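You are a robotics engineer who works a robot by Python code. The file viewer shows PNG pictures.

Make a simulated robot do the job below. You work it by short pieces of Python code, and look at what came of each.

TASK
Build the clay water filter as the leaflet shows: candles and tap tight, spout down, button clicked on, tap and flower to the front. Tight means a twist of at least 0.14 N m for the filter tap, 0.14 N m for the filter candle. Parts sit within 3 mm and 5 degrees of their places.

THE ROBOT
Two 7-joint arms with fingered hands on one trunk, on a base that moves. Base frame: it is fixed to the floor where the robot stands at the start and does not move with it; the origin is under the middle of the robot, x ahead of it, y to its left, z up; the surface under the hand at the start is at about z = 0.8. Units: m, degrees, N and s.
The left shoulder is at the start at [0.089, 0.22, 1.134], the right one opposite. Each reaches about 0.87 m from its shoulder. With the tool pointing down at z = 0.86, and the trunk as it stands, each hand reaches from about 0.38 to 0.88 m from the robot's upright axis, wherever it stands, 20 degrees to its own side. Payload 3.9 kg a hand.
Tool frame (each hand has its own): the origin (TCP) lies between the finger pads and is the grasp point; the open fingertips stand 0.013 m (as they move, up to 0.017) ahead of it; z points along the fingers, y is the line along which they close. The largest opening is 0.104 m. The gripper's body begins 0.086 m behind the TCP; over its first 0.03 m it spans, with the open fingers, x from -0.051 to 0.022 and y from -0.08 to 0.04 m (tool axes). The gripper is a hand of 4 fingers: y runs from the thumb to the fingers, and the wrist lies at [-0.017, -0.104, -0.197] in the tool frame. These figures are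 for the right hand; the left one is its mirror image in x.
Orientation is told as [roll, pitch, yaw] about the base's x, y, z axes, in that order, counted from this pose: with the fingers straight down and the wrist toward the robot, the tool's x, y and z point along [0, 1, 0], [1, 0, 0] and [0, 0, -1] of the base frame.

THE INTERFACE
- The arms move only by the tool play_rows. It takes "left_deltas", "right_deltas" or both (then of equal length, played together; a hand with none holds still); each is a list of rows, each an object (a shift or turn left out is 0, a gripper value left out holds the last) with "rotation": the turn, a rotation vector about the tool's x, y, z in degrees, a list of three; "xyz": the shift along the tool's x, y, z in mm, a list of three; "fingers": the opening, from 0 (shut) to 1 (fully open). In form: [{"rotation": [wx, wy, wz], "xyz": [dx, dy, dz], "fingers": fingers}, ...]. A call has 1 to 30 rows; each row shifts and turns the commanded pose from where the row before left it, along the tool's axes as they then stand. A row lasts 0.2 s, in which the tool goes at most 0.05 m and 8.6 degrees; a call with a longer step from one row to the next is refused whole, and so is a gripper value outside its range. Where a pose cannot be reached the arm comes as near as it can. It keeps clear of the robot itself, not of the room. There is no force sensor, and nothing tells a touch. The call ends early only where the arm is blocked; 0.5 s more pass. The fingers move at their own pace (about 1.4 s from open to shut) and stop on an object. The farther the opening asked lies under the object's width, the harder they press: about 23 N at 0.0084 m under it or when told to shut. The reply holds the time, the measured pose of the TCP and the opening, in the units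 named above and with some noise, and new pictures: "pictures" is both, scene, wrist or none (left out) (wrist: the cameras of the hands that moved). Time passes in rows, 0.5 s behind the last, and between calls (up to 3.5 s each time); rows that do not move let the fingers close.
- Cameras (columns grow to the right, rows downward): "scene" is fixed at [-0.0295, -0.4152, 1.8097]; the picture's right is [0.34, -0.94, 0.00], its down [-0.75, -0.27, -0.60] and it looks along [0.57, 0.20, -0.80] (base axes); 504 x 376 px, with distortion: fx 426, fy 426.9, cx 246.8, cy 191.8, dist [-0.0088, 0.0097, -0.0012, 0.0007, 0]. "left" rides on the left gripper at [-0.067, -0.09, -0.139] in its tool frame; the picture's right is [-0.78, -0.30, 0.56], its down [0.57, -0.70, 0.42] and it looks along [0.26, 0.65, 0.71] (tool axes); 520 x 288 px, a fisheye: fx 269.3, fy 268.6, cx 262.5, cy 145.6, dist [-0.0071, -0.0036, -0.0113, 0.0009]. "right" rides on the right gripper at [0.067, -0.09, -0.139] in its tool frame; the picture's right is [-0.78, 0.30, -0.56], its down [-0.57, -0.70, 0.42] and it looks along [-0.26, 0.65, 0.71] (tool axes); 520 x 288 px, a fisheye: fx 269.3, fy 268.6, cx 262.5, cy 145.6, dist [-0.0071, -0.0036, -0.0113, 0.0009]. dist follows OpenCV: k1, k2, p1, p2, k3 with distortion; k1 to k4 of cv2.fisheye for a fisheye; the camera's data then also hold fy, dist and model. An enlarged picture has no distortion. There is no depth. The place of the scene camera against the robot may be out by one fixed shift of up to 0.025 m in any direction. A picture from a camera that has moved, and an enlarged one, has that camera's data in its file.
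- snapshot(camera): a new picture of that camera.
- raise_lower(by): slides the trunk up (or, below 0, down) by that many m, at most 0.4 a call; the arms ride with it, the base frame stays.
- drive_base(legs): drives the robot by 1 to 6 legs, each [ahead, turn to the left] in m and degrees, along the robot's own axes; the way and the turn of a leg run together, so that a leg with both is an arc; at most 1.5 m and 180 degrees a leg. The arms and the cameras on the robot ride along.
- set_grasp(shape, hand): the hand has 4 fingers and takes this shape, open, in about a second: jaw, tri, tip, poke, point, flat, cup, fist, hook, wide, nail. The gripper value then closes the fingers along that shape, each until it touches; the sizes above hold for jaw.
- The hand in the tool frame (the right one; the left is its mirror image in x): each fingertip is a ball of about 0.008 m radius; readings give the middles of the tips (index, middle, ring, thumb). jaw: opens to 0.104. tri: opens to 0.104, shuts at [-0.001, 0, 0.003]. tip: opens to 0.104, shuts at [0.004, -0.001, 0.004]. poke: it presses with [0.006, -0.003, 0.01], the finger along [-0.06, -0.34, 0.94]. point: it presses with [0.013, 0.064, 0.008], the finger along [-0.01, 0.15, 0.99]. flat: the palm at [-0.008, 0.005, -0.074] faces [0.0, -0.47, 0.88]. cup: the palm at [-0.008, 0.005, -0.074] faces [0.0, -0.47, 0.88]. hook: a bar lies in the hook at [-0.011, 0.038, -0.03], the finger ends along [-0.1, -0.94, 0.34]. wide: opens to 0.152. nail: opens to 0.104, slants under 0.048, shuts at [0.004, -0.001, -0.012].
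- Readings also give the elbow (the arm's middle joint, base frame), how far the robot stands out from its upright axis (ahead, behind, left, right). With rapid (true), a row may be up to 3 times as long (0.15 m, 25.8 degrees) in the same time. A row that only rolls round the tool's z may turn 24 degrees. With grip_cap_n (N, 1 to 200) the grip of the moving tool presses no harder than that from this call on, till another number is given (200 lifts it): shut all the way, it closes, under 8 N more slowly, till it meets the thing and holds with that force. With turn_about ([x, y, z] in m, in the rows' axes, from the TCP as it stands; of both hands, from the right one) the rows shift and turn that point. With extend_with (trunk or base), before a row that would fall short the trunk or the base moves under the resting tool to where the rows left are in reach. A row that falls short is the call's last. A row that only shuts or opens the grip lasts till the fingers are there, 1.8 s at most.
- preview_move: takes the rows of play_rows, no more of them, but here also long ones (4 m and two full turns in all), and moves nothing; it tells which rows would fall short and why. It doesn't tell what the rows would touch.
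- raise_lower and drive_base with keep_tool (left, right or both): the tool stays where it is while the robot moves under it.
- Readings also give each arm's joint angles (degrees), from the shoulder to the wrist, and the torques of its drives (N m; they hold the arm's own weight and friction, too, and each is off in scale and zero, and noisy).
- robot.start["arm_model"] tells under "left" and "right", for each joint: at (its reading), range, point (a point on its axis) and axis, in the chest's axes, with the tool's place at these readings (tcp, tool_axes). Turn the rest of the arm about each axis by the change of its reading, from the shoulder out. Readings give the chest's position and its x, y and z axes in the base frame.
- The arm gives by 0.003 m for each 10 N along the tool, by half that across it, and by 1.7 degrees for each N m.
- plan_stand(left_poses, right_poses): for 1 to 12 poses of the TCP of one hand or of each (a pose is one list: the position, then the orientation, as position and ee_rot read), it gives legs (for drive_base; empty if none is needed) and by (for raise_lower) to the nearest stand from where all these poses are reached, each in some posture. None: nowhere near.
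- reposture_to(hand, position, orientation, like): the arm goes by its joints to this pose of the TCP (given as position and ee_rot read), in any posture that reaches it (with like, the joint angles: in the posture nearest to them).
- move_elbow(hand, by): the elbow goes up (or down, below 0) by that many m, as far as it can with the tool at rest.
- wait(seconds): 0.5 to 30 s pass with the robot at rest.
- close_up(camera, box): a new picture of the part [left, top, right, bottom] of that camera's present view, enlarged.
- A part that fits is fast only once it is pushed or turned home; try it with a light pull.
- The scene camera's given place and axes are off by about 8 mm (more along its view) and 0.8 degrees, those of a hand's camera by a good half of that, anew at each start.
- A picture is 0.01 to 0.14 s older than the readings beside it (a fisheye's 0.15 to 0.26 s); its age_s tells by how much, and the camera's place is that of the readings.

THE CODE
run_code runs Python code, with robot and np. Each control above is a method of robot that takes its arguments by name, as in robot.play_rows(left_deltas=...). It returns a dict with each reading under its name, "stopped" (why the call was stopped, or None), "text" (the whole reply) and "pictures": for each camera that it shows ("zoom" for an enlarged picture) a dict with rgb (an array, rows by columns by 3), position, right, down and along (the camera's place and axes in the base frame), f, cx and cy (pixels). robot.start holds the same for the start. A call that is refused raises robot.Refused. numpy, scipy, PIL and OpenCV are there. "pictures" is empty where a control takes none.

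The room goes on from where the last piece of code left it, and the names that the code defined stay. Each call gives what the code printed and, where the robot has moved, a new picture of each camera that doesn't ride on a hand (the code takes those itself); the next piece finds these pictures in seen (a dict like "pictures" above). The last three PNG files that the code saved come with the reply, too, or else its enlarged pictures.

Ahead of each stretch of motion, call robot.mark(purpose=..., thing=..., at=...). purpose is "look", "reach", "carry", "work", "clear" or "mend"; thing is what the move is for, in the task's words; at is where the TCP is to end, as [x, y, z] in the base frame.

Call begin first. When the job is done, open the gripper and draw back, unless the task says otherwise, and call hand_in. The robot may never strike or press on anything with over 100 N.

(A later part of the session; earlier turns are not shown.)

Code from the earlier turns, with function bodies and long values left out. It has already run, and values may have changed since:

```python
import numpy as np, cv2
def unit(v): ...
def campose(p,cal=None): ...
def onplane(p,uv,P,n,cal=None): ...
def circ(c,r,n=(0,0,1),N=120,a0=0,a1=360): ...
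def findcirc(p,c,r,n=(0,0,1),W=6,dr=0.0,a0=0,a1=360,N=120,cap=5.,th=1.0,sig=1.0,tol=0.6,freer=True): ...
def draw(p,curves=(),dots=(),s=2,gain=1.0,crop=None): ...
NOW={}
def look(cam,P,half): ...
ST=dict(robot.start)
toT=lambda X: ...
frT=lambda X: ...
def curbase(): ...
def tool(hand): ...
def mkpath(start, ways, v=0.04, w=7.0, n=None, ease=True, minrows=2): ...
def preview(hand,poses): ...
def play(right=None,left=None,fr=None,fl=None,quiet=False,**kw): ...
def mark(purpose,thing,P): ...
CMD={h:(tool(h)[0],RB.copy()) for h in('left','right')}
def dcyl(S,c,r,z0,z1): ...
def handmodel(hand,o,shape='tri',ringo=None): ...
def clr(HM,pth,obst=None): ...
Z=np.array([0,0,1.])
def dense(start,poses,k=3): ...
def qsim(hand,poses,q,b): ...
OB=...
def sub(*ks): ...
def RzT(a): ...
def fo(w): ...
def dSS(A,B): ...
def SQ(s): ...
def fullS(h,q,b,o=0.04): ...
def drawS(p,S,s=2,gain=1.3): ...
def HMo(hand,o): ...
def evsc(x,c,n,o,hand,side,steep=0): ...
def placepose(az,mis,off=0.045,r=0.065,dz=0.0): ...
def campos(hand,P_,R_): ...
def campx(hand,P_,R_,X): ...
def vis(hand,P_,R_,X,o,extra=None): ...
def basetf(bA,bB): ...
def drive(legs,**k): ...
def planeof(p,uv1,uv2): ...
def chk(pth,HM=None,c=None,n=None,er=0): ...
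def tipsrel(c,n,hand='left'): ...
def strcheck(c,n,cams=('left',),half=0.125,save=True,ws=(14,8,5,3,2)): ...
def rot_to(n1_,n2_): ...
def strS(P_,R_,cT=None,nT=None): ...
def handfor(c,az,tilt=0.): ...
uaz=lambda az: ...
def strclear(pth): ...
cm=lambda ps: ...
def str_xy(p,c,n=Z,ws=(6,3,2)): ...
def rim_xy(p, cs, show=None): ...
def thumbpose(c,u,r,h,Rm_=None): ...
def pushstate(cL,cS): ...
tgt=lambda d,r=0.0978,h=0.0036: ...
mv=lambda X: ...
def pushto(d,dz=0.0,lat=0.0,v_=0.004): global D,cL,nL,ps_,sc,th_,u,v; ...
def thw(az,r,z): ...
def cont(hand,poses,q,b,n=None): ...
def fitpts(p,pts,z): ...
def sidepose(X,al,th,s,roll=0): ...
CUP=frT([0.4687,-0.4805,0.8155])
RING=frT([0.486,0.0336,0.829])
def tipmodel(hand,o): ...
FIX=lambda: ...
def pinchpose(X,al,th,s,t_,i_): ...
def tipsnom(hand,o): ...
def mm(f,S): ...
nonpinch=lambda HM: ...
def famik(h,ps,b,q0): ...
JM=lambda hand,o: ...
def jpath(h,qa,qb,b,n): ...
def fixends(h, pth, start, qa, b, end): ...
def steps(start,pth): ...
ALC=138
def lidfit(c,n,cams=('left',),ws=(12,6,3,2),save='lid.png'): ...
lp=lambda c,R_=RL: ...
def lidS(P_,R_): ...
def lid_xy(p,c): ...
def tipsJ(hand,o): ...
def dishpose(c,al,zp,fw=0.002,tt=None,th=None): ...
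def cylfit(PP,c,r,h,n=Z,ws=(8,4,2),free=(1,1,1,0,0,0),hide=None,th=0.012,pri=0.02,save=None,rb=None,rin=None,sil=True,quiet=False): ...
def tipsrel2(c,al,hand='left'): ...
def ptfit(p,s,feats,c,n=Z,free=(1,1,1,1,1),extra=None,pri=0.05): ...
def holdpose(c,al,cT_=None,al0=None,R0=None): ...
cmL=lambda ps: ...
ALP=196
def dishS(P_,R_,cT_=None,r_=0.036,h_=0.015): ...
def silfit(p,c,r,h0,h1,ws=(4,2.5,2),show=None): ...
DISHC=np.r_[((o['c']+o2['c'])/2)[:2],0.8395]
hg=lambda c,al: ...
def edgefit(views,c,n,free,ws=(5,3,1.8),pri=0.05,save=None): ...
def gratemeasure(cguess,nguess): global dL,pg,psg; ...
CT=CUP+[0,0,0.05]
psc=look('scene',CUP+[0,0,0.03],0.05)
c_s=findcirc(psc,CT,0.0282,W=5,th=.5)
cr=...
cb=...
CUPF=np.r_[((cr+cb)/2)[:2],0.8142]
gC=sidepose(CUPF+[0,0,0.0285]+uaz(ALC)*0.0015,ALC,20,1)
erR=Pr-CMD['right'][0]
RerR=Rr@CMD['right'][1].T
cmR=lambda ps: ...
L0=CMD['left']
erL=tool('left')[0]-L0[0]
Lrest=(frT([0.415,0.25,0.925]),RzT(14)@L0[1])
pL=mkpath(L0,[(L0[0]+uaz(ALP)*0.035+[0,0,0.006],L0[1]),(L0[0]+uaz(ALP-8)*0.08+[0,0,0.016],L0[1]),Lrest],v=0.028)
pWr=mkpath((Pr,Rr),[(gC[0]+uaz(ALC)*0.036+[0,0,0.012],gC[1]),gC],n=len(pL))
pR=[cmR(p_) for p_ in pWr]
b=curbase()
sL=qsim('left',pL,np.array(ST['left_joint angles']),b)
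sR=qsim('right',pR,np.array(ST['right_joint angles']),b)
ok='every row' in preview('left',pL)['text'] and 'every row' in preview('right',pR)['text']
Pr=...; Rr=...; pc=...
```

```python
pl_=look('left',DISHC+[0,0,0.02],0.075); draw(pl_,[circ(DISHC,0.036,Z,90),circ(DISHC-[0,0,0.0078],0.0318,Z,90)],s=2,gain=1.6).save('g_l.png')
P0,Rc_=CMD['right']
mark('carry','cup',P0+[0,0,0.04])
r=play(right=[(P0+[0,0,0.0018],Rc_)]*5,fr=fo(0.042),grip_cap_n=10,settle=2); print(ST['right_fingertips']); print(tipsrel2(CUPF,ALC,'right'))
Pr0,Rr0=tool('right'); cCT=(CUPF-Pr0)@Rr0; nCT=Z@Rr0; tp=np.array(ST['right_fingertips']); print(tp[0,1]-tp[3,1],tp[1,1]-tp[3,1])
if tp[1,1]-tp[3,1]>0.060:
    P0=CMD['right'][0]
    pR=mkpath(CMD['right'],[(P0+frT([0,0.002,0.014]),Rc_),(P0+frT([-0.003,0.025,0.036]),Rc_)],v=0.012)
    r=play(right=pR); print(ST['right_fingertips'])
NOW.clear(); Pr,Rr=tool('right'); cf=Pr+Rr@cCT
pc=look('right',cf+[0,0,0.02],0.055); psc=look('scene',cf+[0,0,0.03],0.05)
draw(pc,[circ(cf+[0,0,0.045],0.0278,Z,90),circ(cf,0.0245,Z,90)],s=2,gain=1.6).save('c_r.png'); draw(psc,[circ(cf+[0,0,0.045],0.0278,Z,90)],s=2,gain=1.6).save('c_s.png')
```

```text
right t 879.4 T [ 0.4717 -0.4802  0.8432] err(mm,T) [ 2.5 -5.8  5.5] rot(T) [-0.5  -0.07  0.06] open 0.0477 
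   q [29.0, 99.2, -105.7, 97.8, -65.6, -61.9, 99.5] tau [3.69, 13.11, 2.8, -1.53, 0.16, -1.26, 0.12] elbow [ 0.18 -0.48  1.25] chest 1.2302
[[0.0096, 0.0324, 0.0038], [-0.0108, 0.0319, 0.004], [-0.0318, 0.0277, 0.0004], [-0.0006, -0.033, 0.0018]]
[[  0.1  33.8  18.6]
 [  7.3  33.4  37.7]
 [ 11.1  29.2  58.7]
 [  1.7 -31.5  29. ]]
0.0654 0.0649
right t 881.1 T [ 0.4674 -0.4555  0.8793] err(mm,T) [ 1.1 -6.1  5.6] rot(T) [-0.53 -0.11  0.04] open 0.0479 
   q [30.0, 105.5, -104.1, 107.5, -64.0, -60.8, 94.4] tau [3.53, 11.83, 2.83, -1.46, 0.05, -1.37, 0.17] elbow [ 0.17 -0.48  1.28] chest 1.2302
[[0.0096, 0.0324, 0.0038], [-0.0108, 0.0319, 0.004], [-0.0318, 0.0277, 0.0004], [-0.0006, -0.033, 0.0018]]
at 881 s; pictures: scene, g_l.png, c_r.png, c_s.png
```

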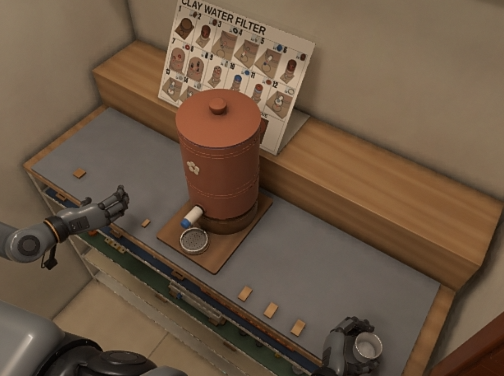

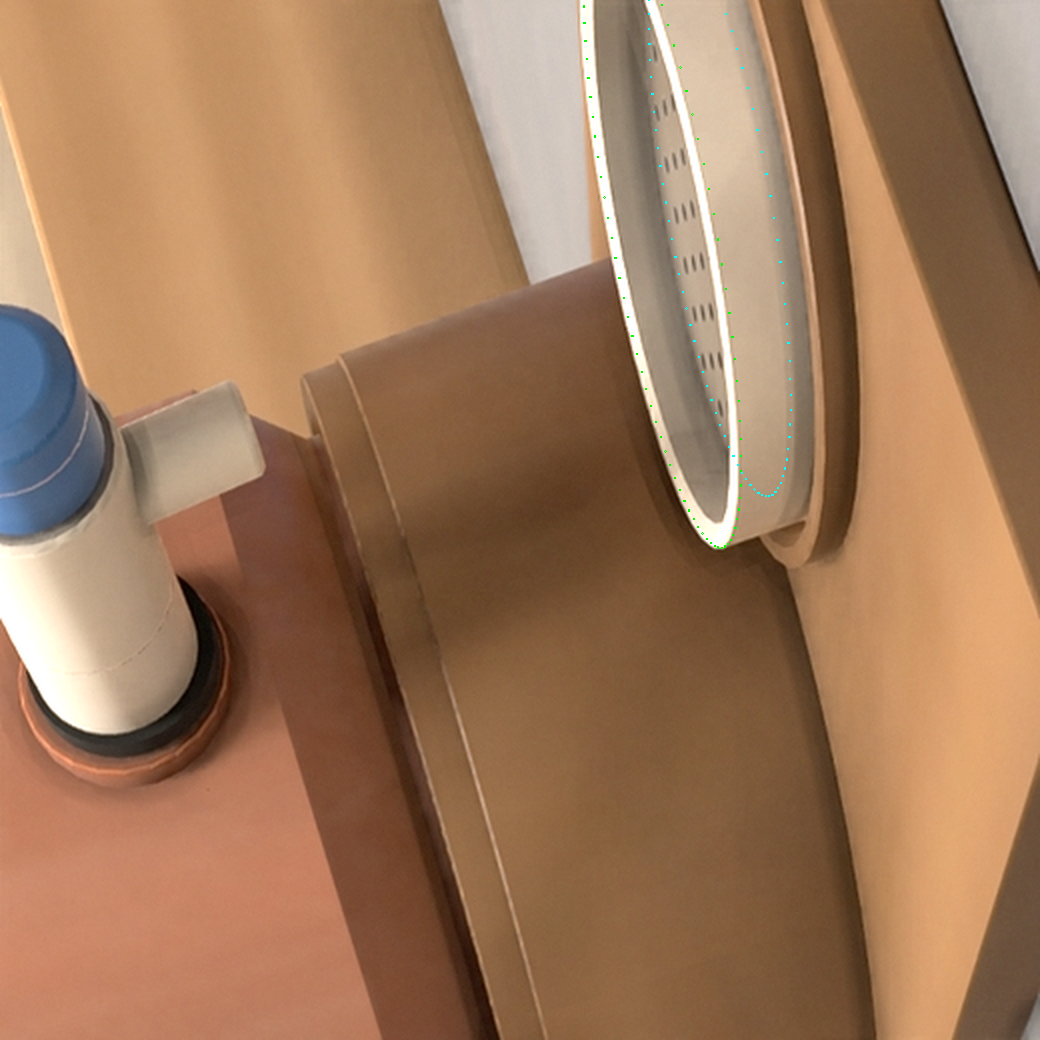

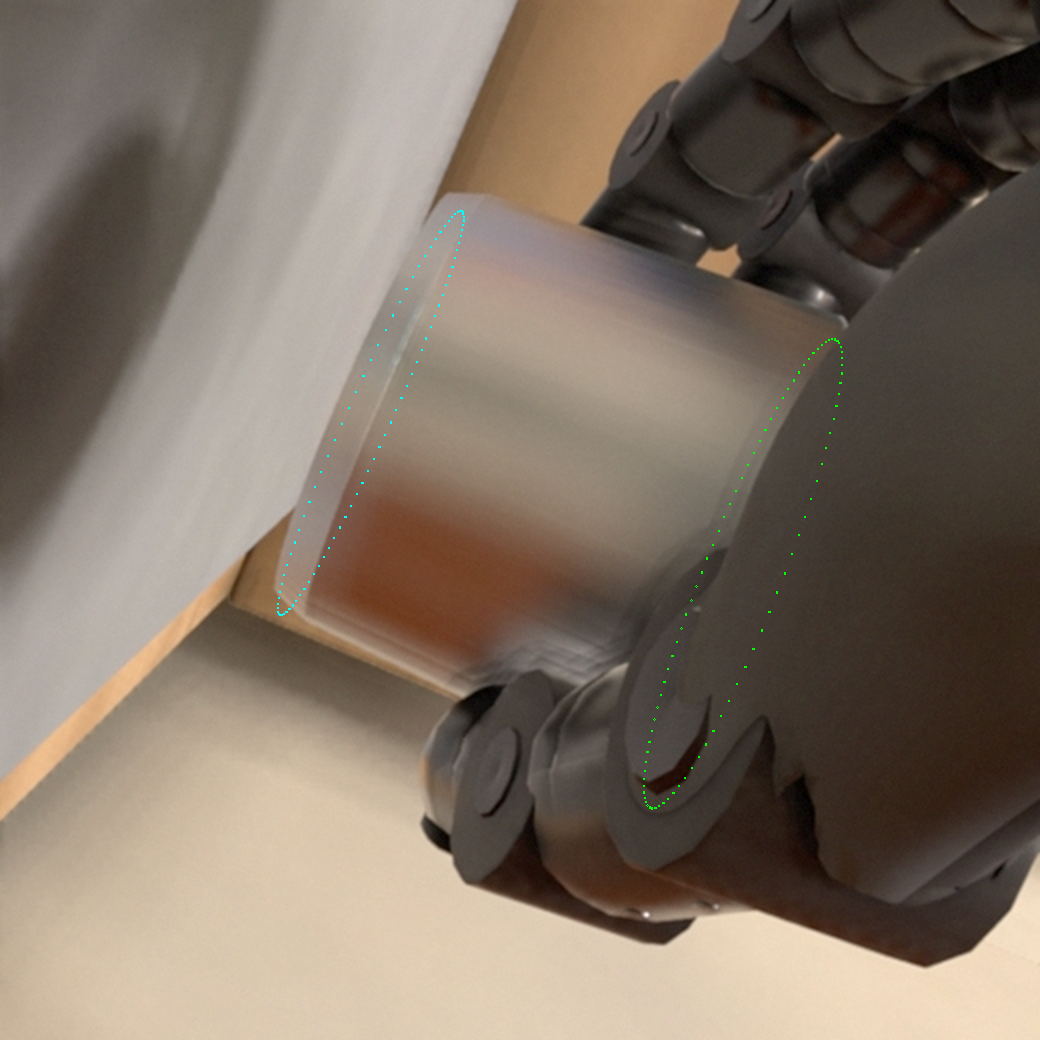

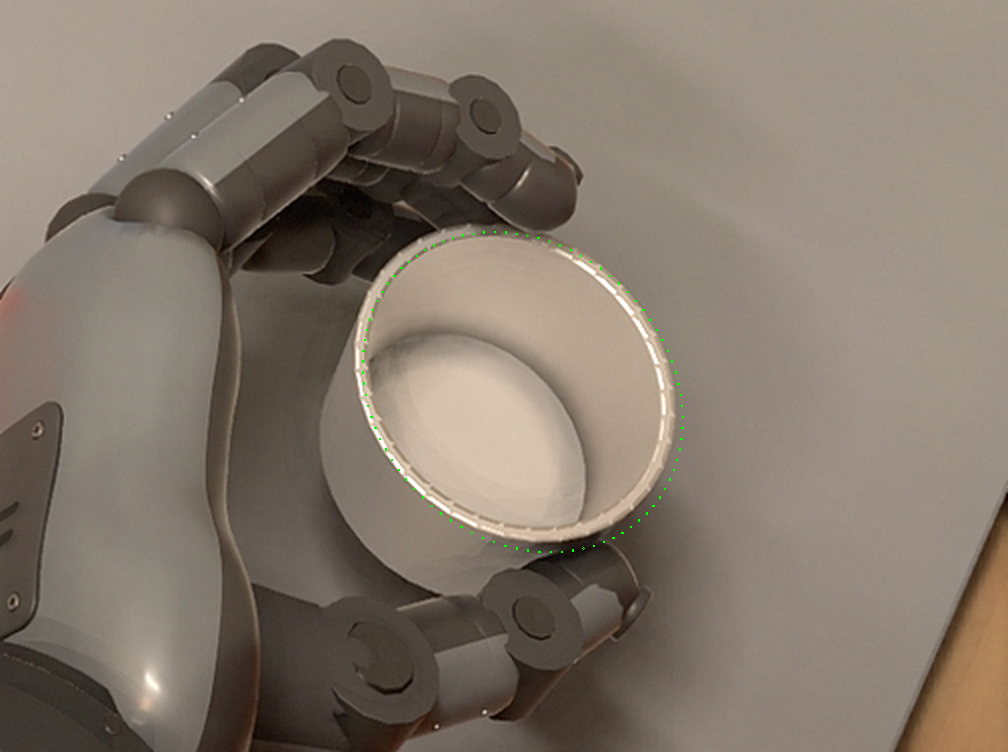

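```python
c_s=findcirc(psc,cf+[0,0,0.045],0.0278,W=7,th=.5,freer=False); print(toT(c_s['c']-cf).round(4),c_s['k'])
xs_,_=silfit(pc,cf+[0,0,0.012],0.0259,(0.0,0.006),(0.0,0.006),ws=(10,4,2)); print(toT(xs_-cf).round(4))
cf2=np.r_[c_s['c'][:2],cf[2]-0.0008]; cCT=(cf2-Pr)@Rr
erR=frT([-0.001,-0.004,0.004]); RerR=Rr@CMD['right'][1].T; RlevC=Rr.copy()
ALQ=163
hc=lambda c,al:holdpose(c,al,cCT,ALC,RlevC)
HC=handmodel('right',0.048,'jaw',ringo=0.039)
hov=np.r_[DISHC[:2],0.8468]
W=[hc(frT([0.445,-0.25,0.858]),145),hc(frT([0.412,-0.02,0.851]),158),hc(hov+uaz(ALQ)*0.052+[0,0,0.001],ALQ),hc(hov,ALQ)]
pW=mkpath((CMD['right'][0]+erR,Rr),W,v=0.03); pR=[cmR(p_) for p_ in pW]
def cupS(P_,R_):
    c=P_+R_@cCT; return np.vstack([np.c_[circ(c+[0,0,0.044],0.0268,Z,40),np.full(40,0.001)],np.c_[circ(c+[0,0,0.001],0.0243,Z,40),np.full(40,0.001)]])
cl_=clr(HC,dense((Pr,Rr),pW),sub('pots','tap','spout','plate','table','ring','dish')); print(len(pR),cl_)
print({k:mm(f,np.vstack([cupS(*p_) for p_ in dense((Pr,Rr),pW)])) for k,f in sub('pots','tap','spout','plate','table','dish').items()})
b=curbase(); s=qsim('right',pR,np.array(ST['right_joint angles']),b); print(SQ(s)); print(np.round(s['Q'][::4]).astype(int).tolist())
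SLl=fullS('left',np.array(ST['left_joint angles']),b,0.08); print('to left arm',min(dSS(fullS('right',q,b,0.048),SLl) for q in s['Q']))
print('seat',clr(HC,[hc(np.r_[DISHC[:2],0.8317],ALQ)],sub('pots','tap','spout','plate','dish')),clr(JM('right',0.072),[hc(np.r_[DISHC[:2],0.8317],ALQ)],sub('pots','tap','spout','plate','dish')))
print(preview('right',pR)['text'][:60])
```

```text
[0.0008 0.0021 0.045 ] 98
[-0.0027  0.0014  0.012 ]
21 {'pots': (12.6, 62), 'tap': (10.6, 62), 'spout': (14.2, 62), 'ring': (29.4, 62), 'dish': (18.4, 62)}
{'pots': 14, 'tap': 23, 'spout': 7, 'plate': 22, 'table': 31, 'dish': 7}
e0.000 m18 q6 62 dq5 env0.053 torso0.052 [36, 47, -87, 108, -42, -68, 33]
[[30, 106, -104, 108, -64, -61, 94], [29, 101, -101, 118, -58, -66, 80], [28, 89, -97, 126, -52, -74, 62], [29, 71, -95, 126, -50, -79, 46], [30, 51, -93, 119, -48, -81, 34], [35, 45, -88, 108, -42, -70, 33]]
to left arm 0.06732027660358446
seat {'pots': (12.6, 0), 'tap': (22.1, 0), 'spout': (15.4, 0), 'plate': (18.3, 0), 'dish': (3.3, 0)} {'pots': (12.0, 0), 'tap': (25.1, 0), 'spout': (23.9, 0), 'plate': (17.3, 0), 'dish': (4.6, 0)}
preview: every row is in reach
right 
every row is in reach
right fingertips at the last pose, as
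at 881 s; pictures: scene
```

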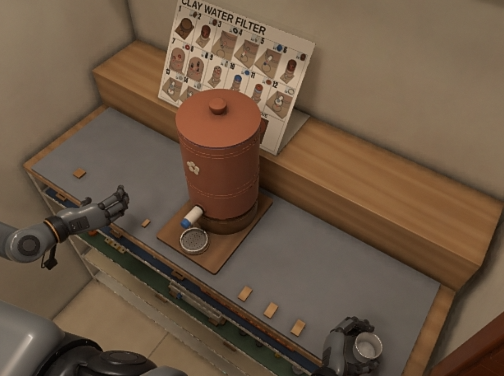

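```python
W=[hc(frT([0.44,-0.25,0.858]),145),hc(frT([0.408,-0.03,0.850]),158),hc(hov+uaz(ALQ)*0.068,ALQ)]
pW=mkpath((CMD['right'][0]+erR,Rr),W,v=0.03); pR=[cmR(p_) for p_ in pW]
s=qsim('right',pR,np.array(ST['right_joint angles']),b); print(SQ(s),'to left arm',min(dSS(fullS('right',q,b,0.048),SLl) for q in s['Q']))
print(clr(HC,dense((Pr,Rr),pW),sub('pots','tap','spout','plate','table','ring','dish')))
mark('carry','cup',hc(hov,ALQ)[0])
r=play(right=pR); print(ST['right_fingertips'])
NOW.clear(); Pr,Rr=tool('right'); cf=Pr+Rr@cCT; print(toT(cf).round(4))
pl_=look('left',(cf+hov)/2+[0,0,0.02],0.09); pc=look('right',cf+[0,0,0.015],0.07)
for p,nm in((pl_,'g_l.png'),(pc,'c_r.png')): draw(p,[circ(cf+[0,0,0.045],0.0278,Z,90),circ(cf,0.0245,Z,90),circ(DISHC,0.036,Z,90),circ(frT([0.489,0.0325,0.8996]),0.0065,Z,30)],s=2,gain=1.6).save(nm)
```

```text
e0.000 m17 q6 62 dq5 env0.053 torso0.048 [32, 41, -90, 111, -45, -77, 30] to left arm 0.06030904281568907
{'tap': (23.2, 52)}
right t 885.8 T [0.4219 0.0525 0.8737] err(mm,T) [ 0.8 -4.5  1.1] rot(T) [-0.48 -0.32 -0.1 ] open 0.0473 
   q [41.2, 42.6, -98.9, 112.9, -40.6, -81.7, 35.2] tau [9.2, 1.21, 5.52, 4.53, -1.17, -0.49, 0.14] elbow [ 0.29 -0.31  1.06] chest 1.2299
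[[0.0096, 0.0324, 0.0038], [-0.0108, 0.0319, 0.004], [-0.0318, 0.0277, 0.0004], [0.0015, -0.0323, 0.0033]]
[0.4216 0.0533 0.8439]
at 886 s; pictures: scene, g_l.png, c_r.png
```

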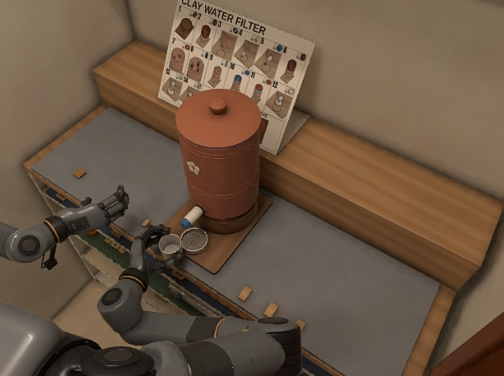

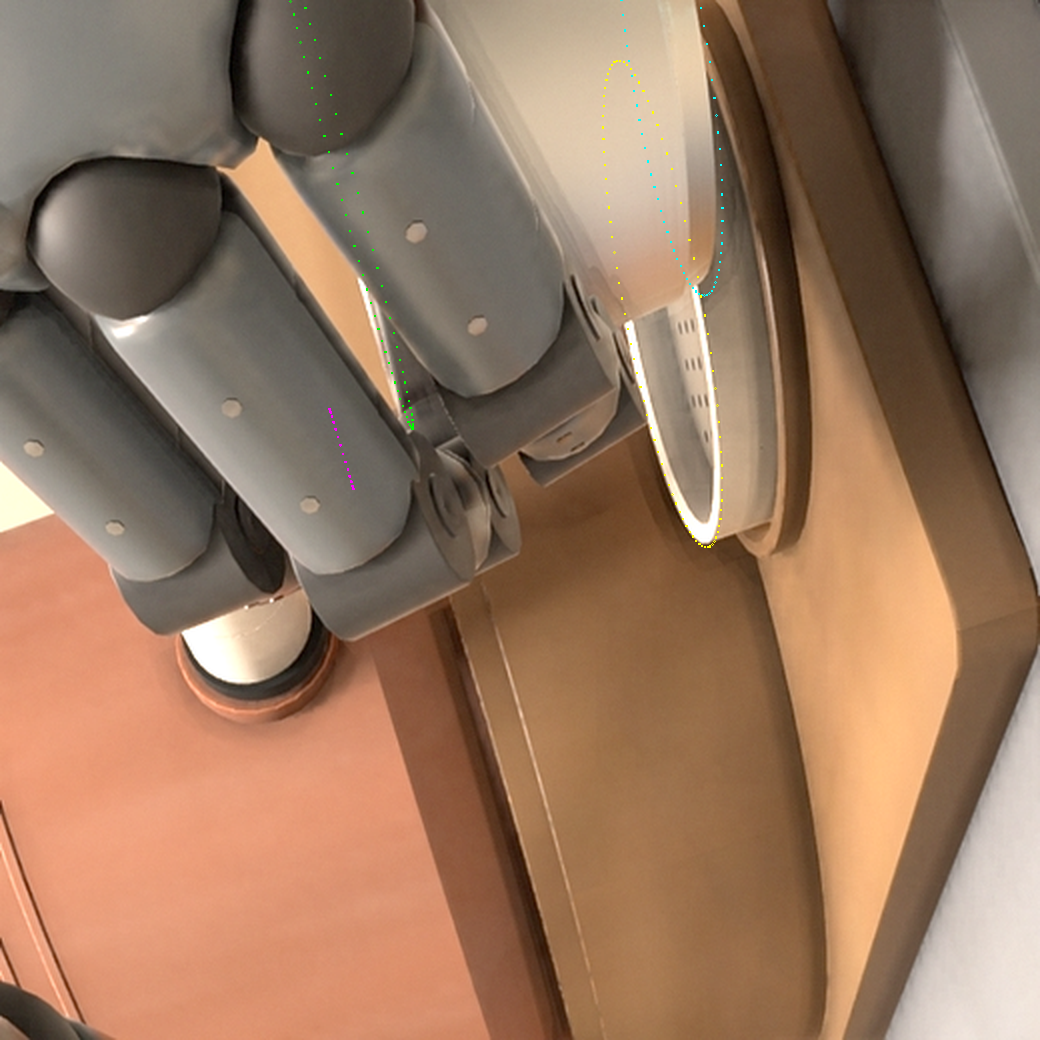

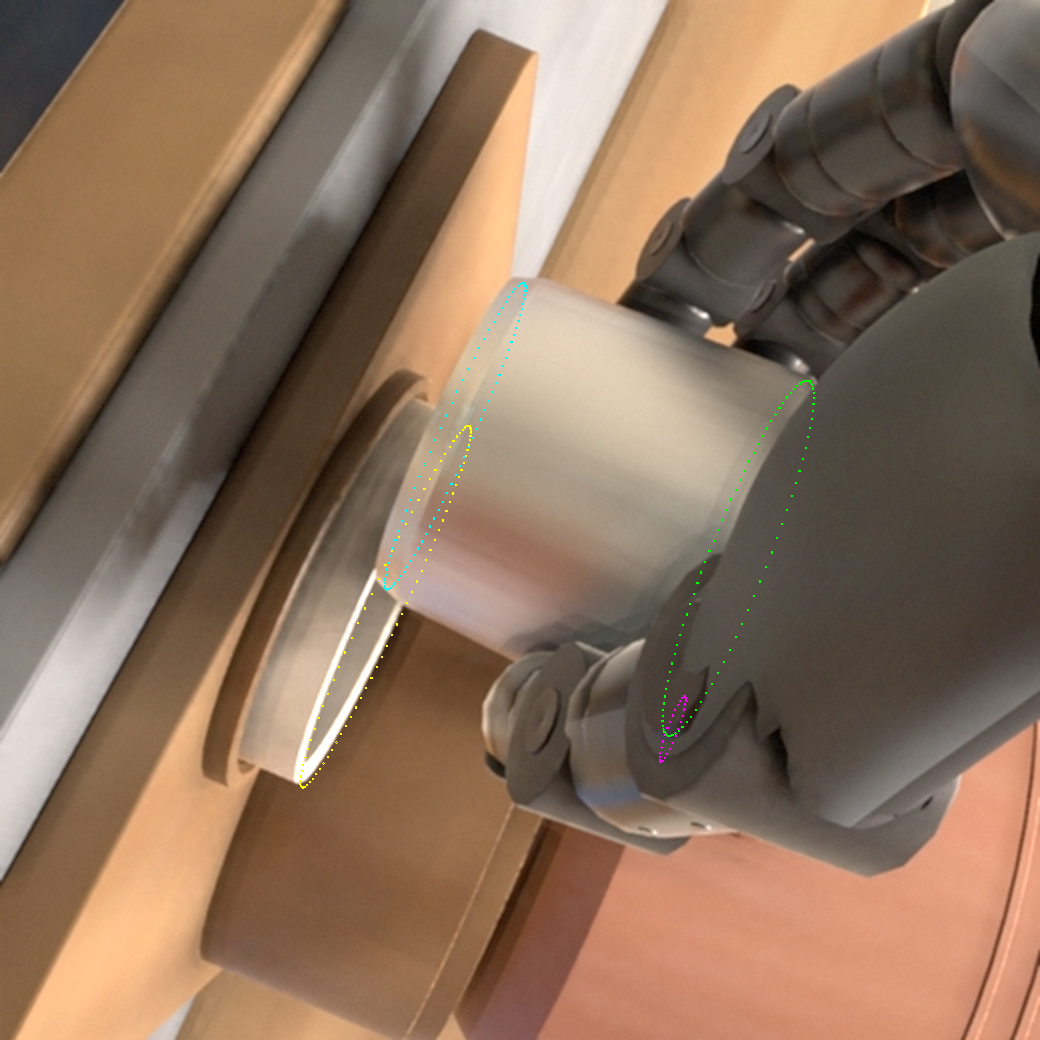

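```python
Pr,Rr=tool('right'); erR=Pr-CMD['right'][0]; RerR=Rr@CMD['right'][1].T
AIM=np.r_[((DISHC+RING)/2)[:2],0.8462]
pW=mkpath((Pr,Rr),[hc(AIM+uaz(ALQ)*0.05,ALQ),hc(AIM,ALQ)],v=0.014); pR=[cmR(p_) for p_ in pW]
mark('carry','cup',pW[-1][0])
r=play(right=pR); print(ST['right_fingertips'])
NOW.clear(); Pr,Rr=tool('right'); cf=Pr+Rr@cCT; print(toT(cf).round(4))
pl_=look('left',cf+[0,0,0.012],0.055); pc=look('right',cf+[0,0,0.01],0.055); psc=look('scene',cf+[0,0,0.025],0.05)
for p,nm in((pl_,'g_l.png'),(pc,'c_r.png'),(psc,'c_s.png')): draw(p,[circ(cf+[0,0,0.045],0.0278,Z,90),circ(cf,0.0245,Z,90),circ(DISHC,0.036,Z,90)],s=2,gain=1.6).save(nm)
```

```text
right t 887.7 T [0.4877 0.0332 0.878 ] err(mm,T) [ 2.7 -4.3  3.1] rot(T) [-0.7  -0.09  0.33] open 0.0469 
   q [44.6, 48.9, -96.0, 109.9, -37.6, -71.4, 38.4] tau [10.88, 3.45, 6.03, 4.44, -1.01, -0.75, 0.04] elbow [ 0.31 -0.33  1.09] chest 1.231
[[0.0096, 0.0324, 0.0038], [-0.0108, 0.0319, 0.004], [-0.0318, 0.0277, 0.0004], [-0.0002, -0.0322, 0.0037]]
[0.4871 0.0338 0.8482]
at 888 s; pictures: scene, g_l.png, c_r.png, c_s.png
```

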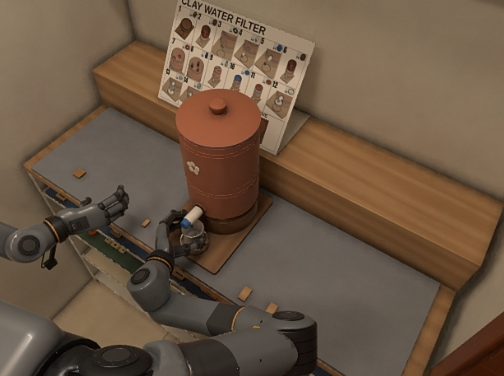

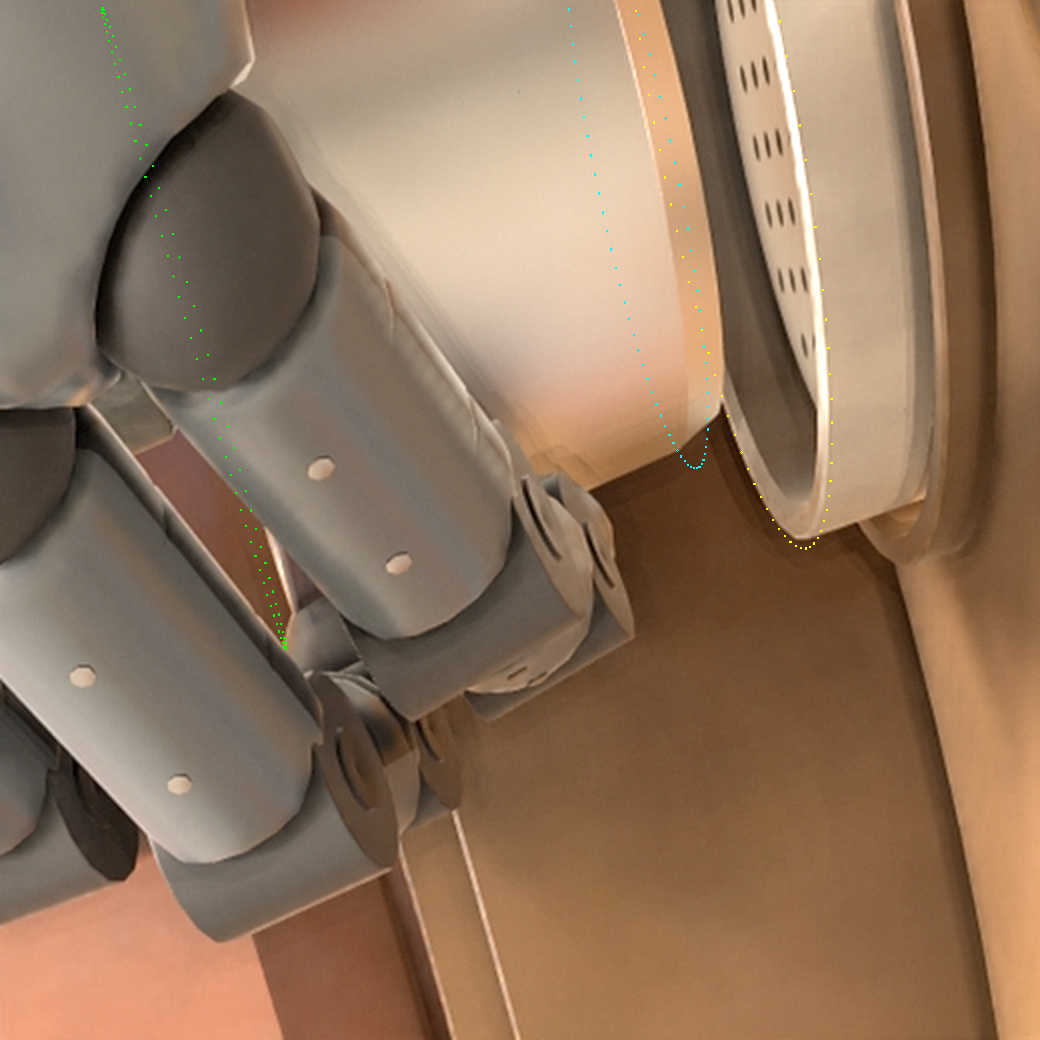

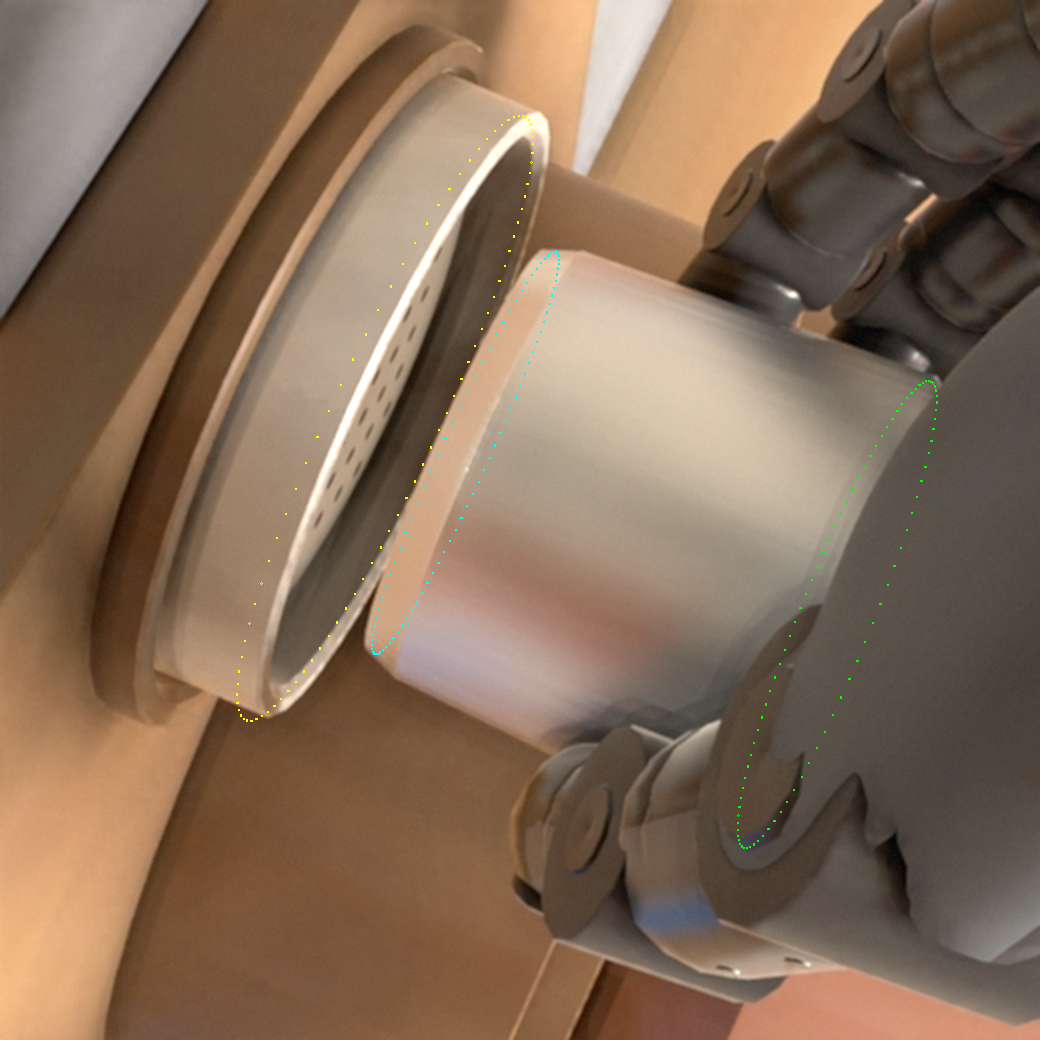

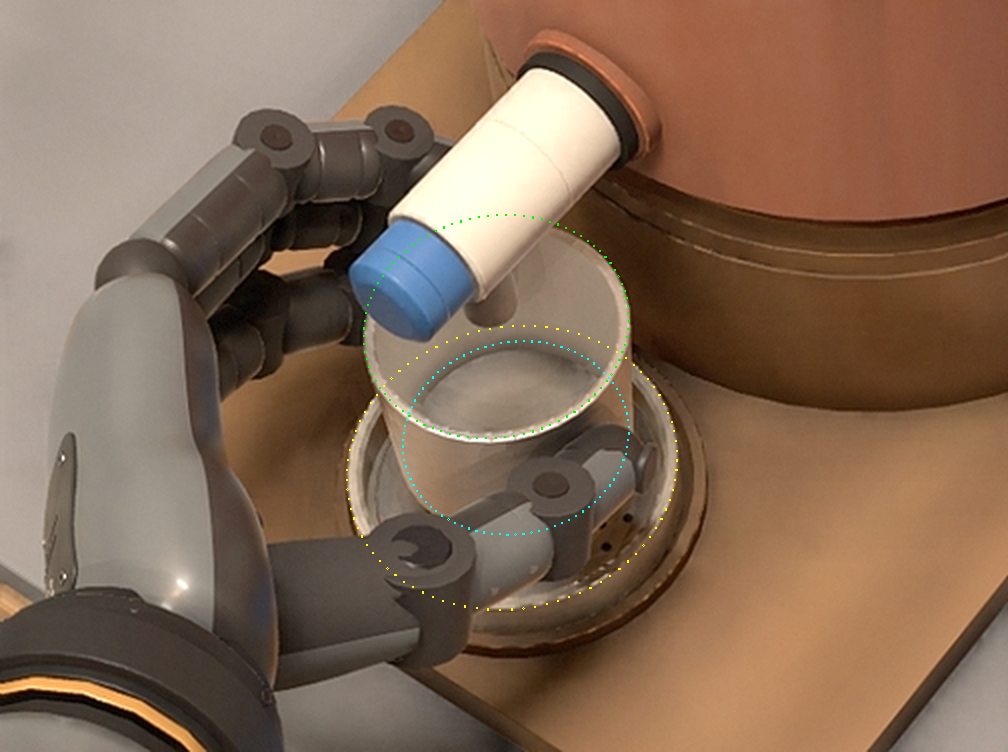

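```python
def cupmeasure(cf,dR0):
    dd,_=edgefit([(pc,0*Z,[(0.0358,0.0,120,290)])],DISHC+dR0,Z,(0,0,1,0,0,0),ws=(8,4,2))
    xd,_=silfit(pc,dd,0.036,(0.003,0.008),(0.003,0.008),ws=(8,4,2))
    dd,_=edgefit([(pc,0*Z,[(0.0358,0.0,120,290)])],np.r_[xd[:2],dd[2]],Z,(0,0,1,0,0,0),ws=(3,2))
    dR=dd-DISHC; print('right-cam shift',(toT(dR)*1e3).round(1))
    xc,_=silfit(pc,cf+[0,0,0.016],0.0259,(0.002,0.006),(0.002,0.006),ws=(8,4,2)); print('cup by right cam',(toT(xc-dd)*1e3).round(1)[:2])
    ztop=cf[2]+0.045-dR[2]
    o=findcirc(psc,np.r_[cf[:2],ztop],0.0278,W=5,th=.5,freer=False); print('cup by scene',(toT(o['c']-DISHC)*1e3).round(1),o['k'])
    return dR,xc-dd,o['c']-DISHC
dR,o1_,o2_=cupmeasure(cf,np.array([0,0,0.002]))
ft,_=ptfit(pc,2,[('c',0.0235,0.0,[(520,275),(470,370),(425,465),(385,570)])],cf,free=(0,0,1,0,0)); print('foot above dish rim',(ft[2]-dR[2]-DISHC[2])*1e3)
```

```text
fit [0.4847 0.0339 0.8417] n [0. 0. 1.] dr 0.00 [67] 0.48
fit [0.4842 0.0349 0.8417] n [0. 0. 1.] dr 0.00 [69] 0.75
right-cam shift [-0.5  1.   2.2]
cup by right cam [-0.4 -1.9]
cup by scene [ 2.6  0.3 51.5] 81
fit [0.4871 0.0338 0.8473] n [0. 0. 1.] res [1.9, 0.2, 0.1, 0.6]
foot above dish rim 5.56234916219156
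at 888 s; pictures: none, as the robot has not moved
```

```python
def sil1(p,s,px,c,r):
    """sideways offset (m) of an upright cylinder from one side line, along the direction square to the view"""
    o=campose(p)[0]; v=unit((c-o)*[1,1,0]); w=np.cross(Z,v); out=[]
    for a in px:
        d=unit((onplane(p,(np.array(a,float)+.5)/s-.5,c,unit(c-o))-o)*[1,1,0]); n_=np.cross(Z,d); e=(o-c)@n_; out.append(e-np.sign(e)*r)
    return np.mean(out),w
e1,w1=sil1(pl_,2,[(600,486),(640,467),(675,452)],DISHC,0.0257); e2,_=sil1(pl_,2,[(820,535),(855,523)],DISHC,0.036); print('left cam: cup - dish along',toT(w1).round(2),round((e1-e2)*1e3,1))
P0,Rc_=CMD['right']; lat=frT([-0.001,0.001,0]); Pa=tool('right')[0]
pR=mkpath(CMD['right'],[(P0+lat+[0,0,-0.005],Rc_),(P0+lat+[0,0,-0.0112],Rc_)],v=0.004)
mark('carry','cup',pR[-1][0])
r=play(right=pR); print(ST['right_fingertips']); print('moved',(toT(tool('right')[0]-Pa)*1e3).round(1))
NOW.clear(); Pr,Rr=tool('right'); cf=Pr+Rr@cCT; print(toT(cf).round(4))
pl_=look('left',cf+[0,0,0.012],0.055); pc=look('right',cf+[0,0,0.015],0.055); psc=look('scene',cf+[0,0,0.025],0.05)
dR,o1_,o2_=cupmeasure(cf,dR)
for p,nm in((pl_,'g_l.png'),(pc,'c_r.png'),(psc,'c_s.png')): draw(p,[],s=2,gain=1.6).save(nm)
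```

```text
left cam: cup - dish along [0.64 0.76 0.  ] -0.8
right t 889.2 T [0.485  0.0345 0.8649] err(mm,T) [ 1.  -4.   1.2] rot(T) [-0.63 -0.05  0.36] open 0.0469 
   q [43.8, 47.7, -96.4, 107.8, -38.7, -71.1, 39.5] tau [10.15, 3.44, 6.13, 4.02, -1.0, -0.62, 0.07] elbow [ 0.3  -0.33  1.09] chest 1.231
[[0.0096, 0.0324, 0.0038], [-0.0108, 0.0319, 0.004], [-0.0318, 0.0277, 0.0004], [-0.0002, -0.0322, 0.0037]]
moved [ -2.7   1.3 -13.1]
[0.4844 0.0352 0.8351]
fit [0.4842 0.0349 0.8403] n [0. 0. 1.] dr 0.00 [53] 0.21
fit [0.4825 0.0348 0.8397] n [0. 0. 1.] dr 0.00 [67] 0.31
right-cam shift [-2.2  1.   0.2]
cup by right cam [-1.2 -0.4]
cup by scene [ 0.7  0.8 40.5] 92
at 889 s; pictures: scene, g_l.png, c_r.png, c_s.png
```

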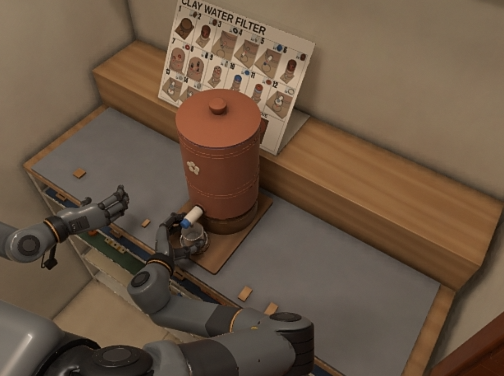

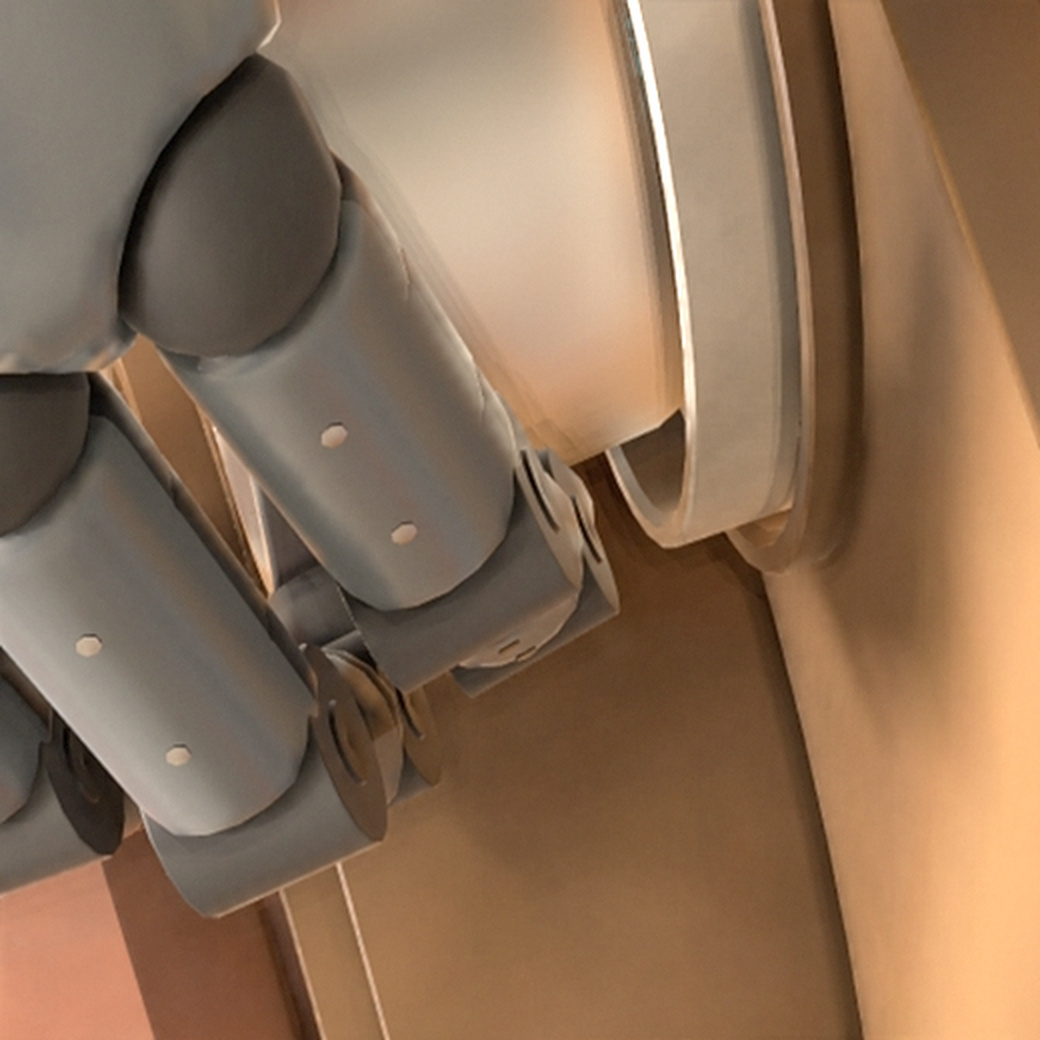

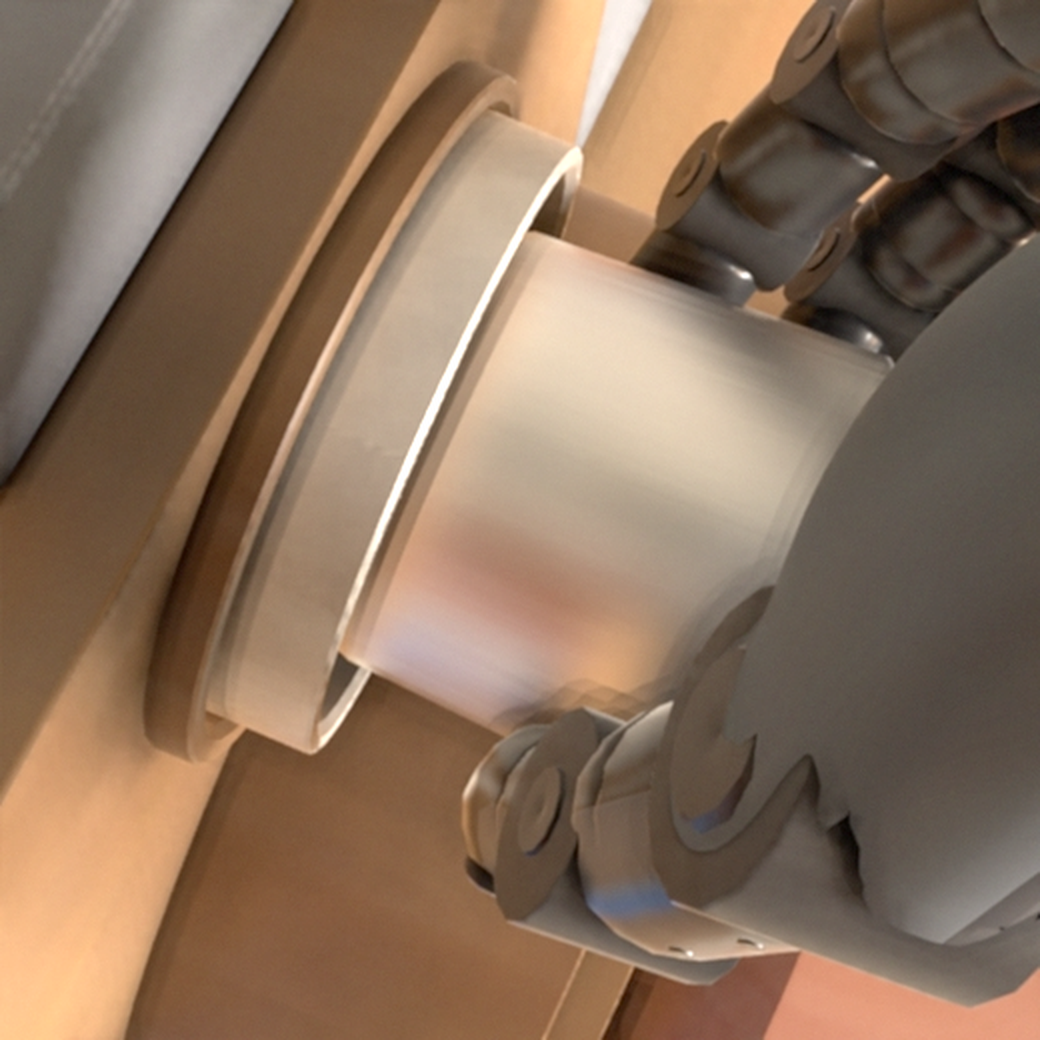

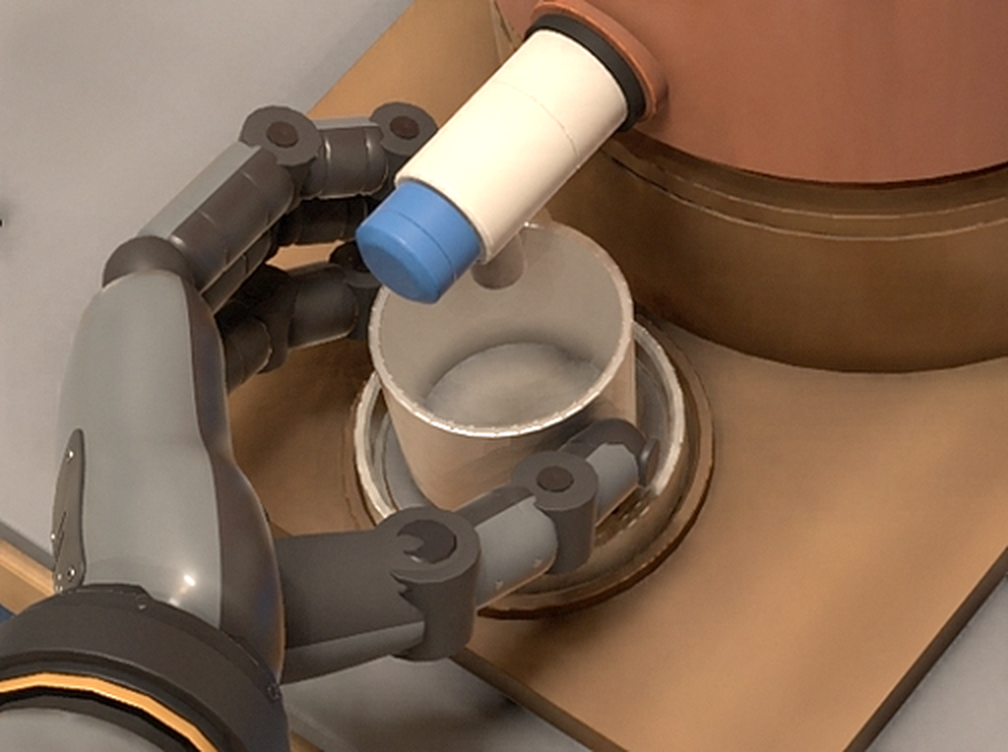

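```python
P0,Rc_=CMD['right']; Pa=tool('right')[0]
pR=mkpath(CMD['right'],[(P0+frT([0.0003,0,-0.0026]),Rc_)],v=0.0015)
mark('carry','cup',pR[-1][0])
r=play(right=pR); print(ST['right_fingertips']); print('moved',(toT(tool('right')[0]-Pa)*1e3).round(1))
mark('clear','cup',pR[-1][0])
r=play(right=[CMD['right']]*2,fr=fo(0.074),settle=2,quiet=True); print(ST['right_fingertips'])
NOW.clear()
pl_=look('left',cf+[0,0,0.012],0.055); pc=look('right',cf+[0,0,0.015],0.055); psc=look('scene',cf+[0,0,0.025],0.05)
o=findcirc(psc,np.r_[DISHC[:2],0.8767],0.0278,W=6,th=.5,freer=False); print('cup by scene',(toT(o['c']-DISHC)*1e3).round(1),o['k'])
for p,nm in((pc,'c_r.png'),(psc,'c_s.png')): draw(p,[],s=2,gain=1.6).save(nm)
```

```text
right t 890.5 T [0.4863 0.0327 0.8639] err(mm,T) [ 2.  -5.7  2.9] rot(T) [-0.62  0.07  0.39] open 0.0469 
   q [43.7, 47.5, -96.4, 107.3, -38.9, -71.0, 39.7] tau [10.51, 3.53, 6.03, 4.29, -1.0, -0.64, 0.09] elbow [ 0.31 -0.33  1.08] chest 1.231
[[0.0096, 0.0324, 0.0038], [-0.0108, 0.0319, 0.004], [-0.0318, 0.0277, 0.0004], [-0.0002, -0.0322, 0.0037]]
moved [ 1.3 -1.7 -1. ]
[[0.01, 0.0445, 0.0032], [-0.0109, 0.0452, 0.0042], [-0.033, 0.0436, -0.0004], [0.0, -0.046, 0.0031]]
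cup by scene [ 0.9  0.7 37.2] 76
at 893 s; pictures: scene, c_r.png, c_s.png
```

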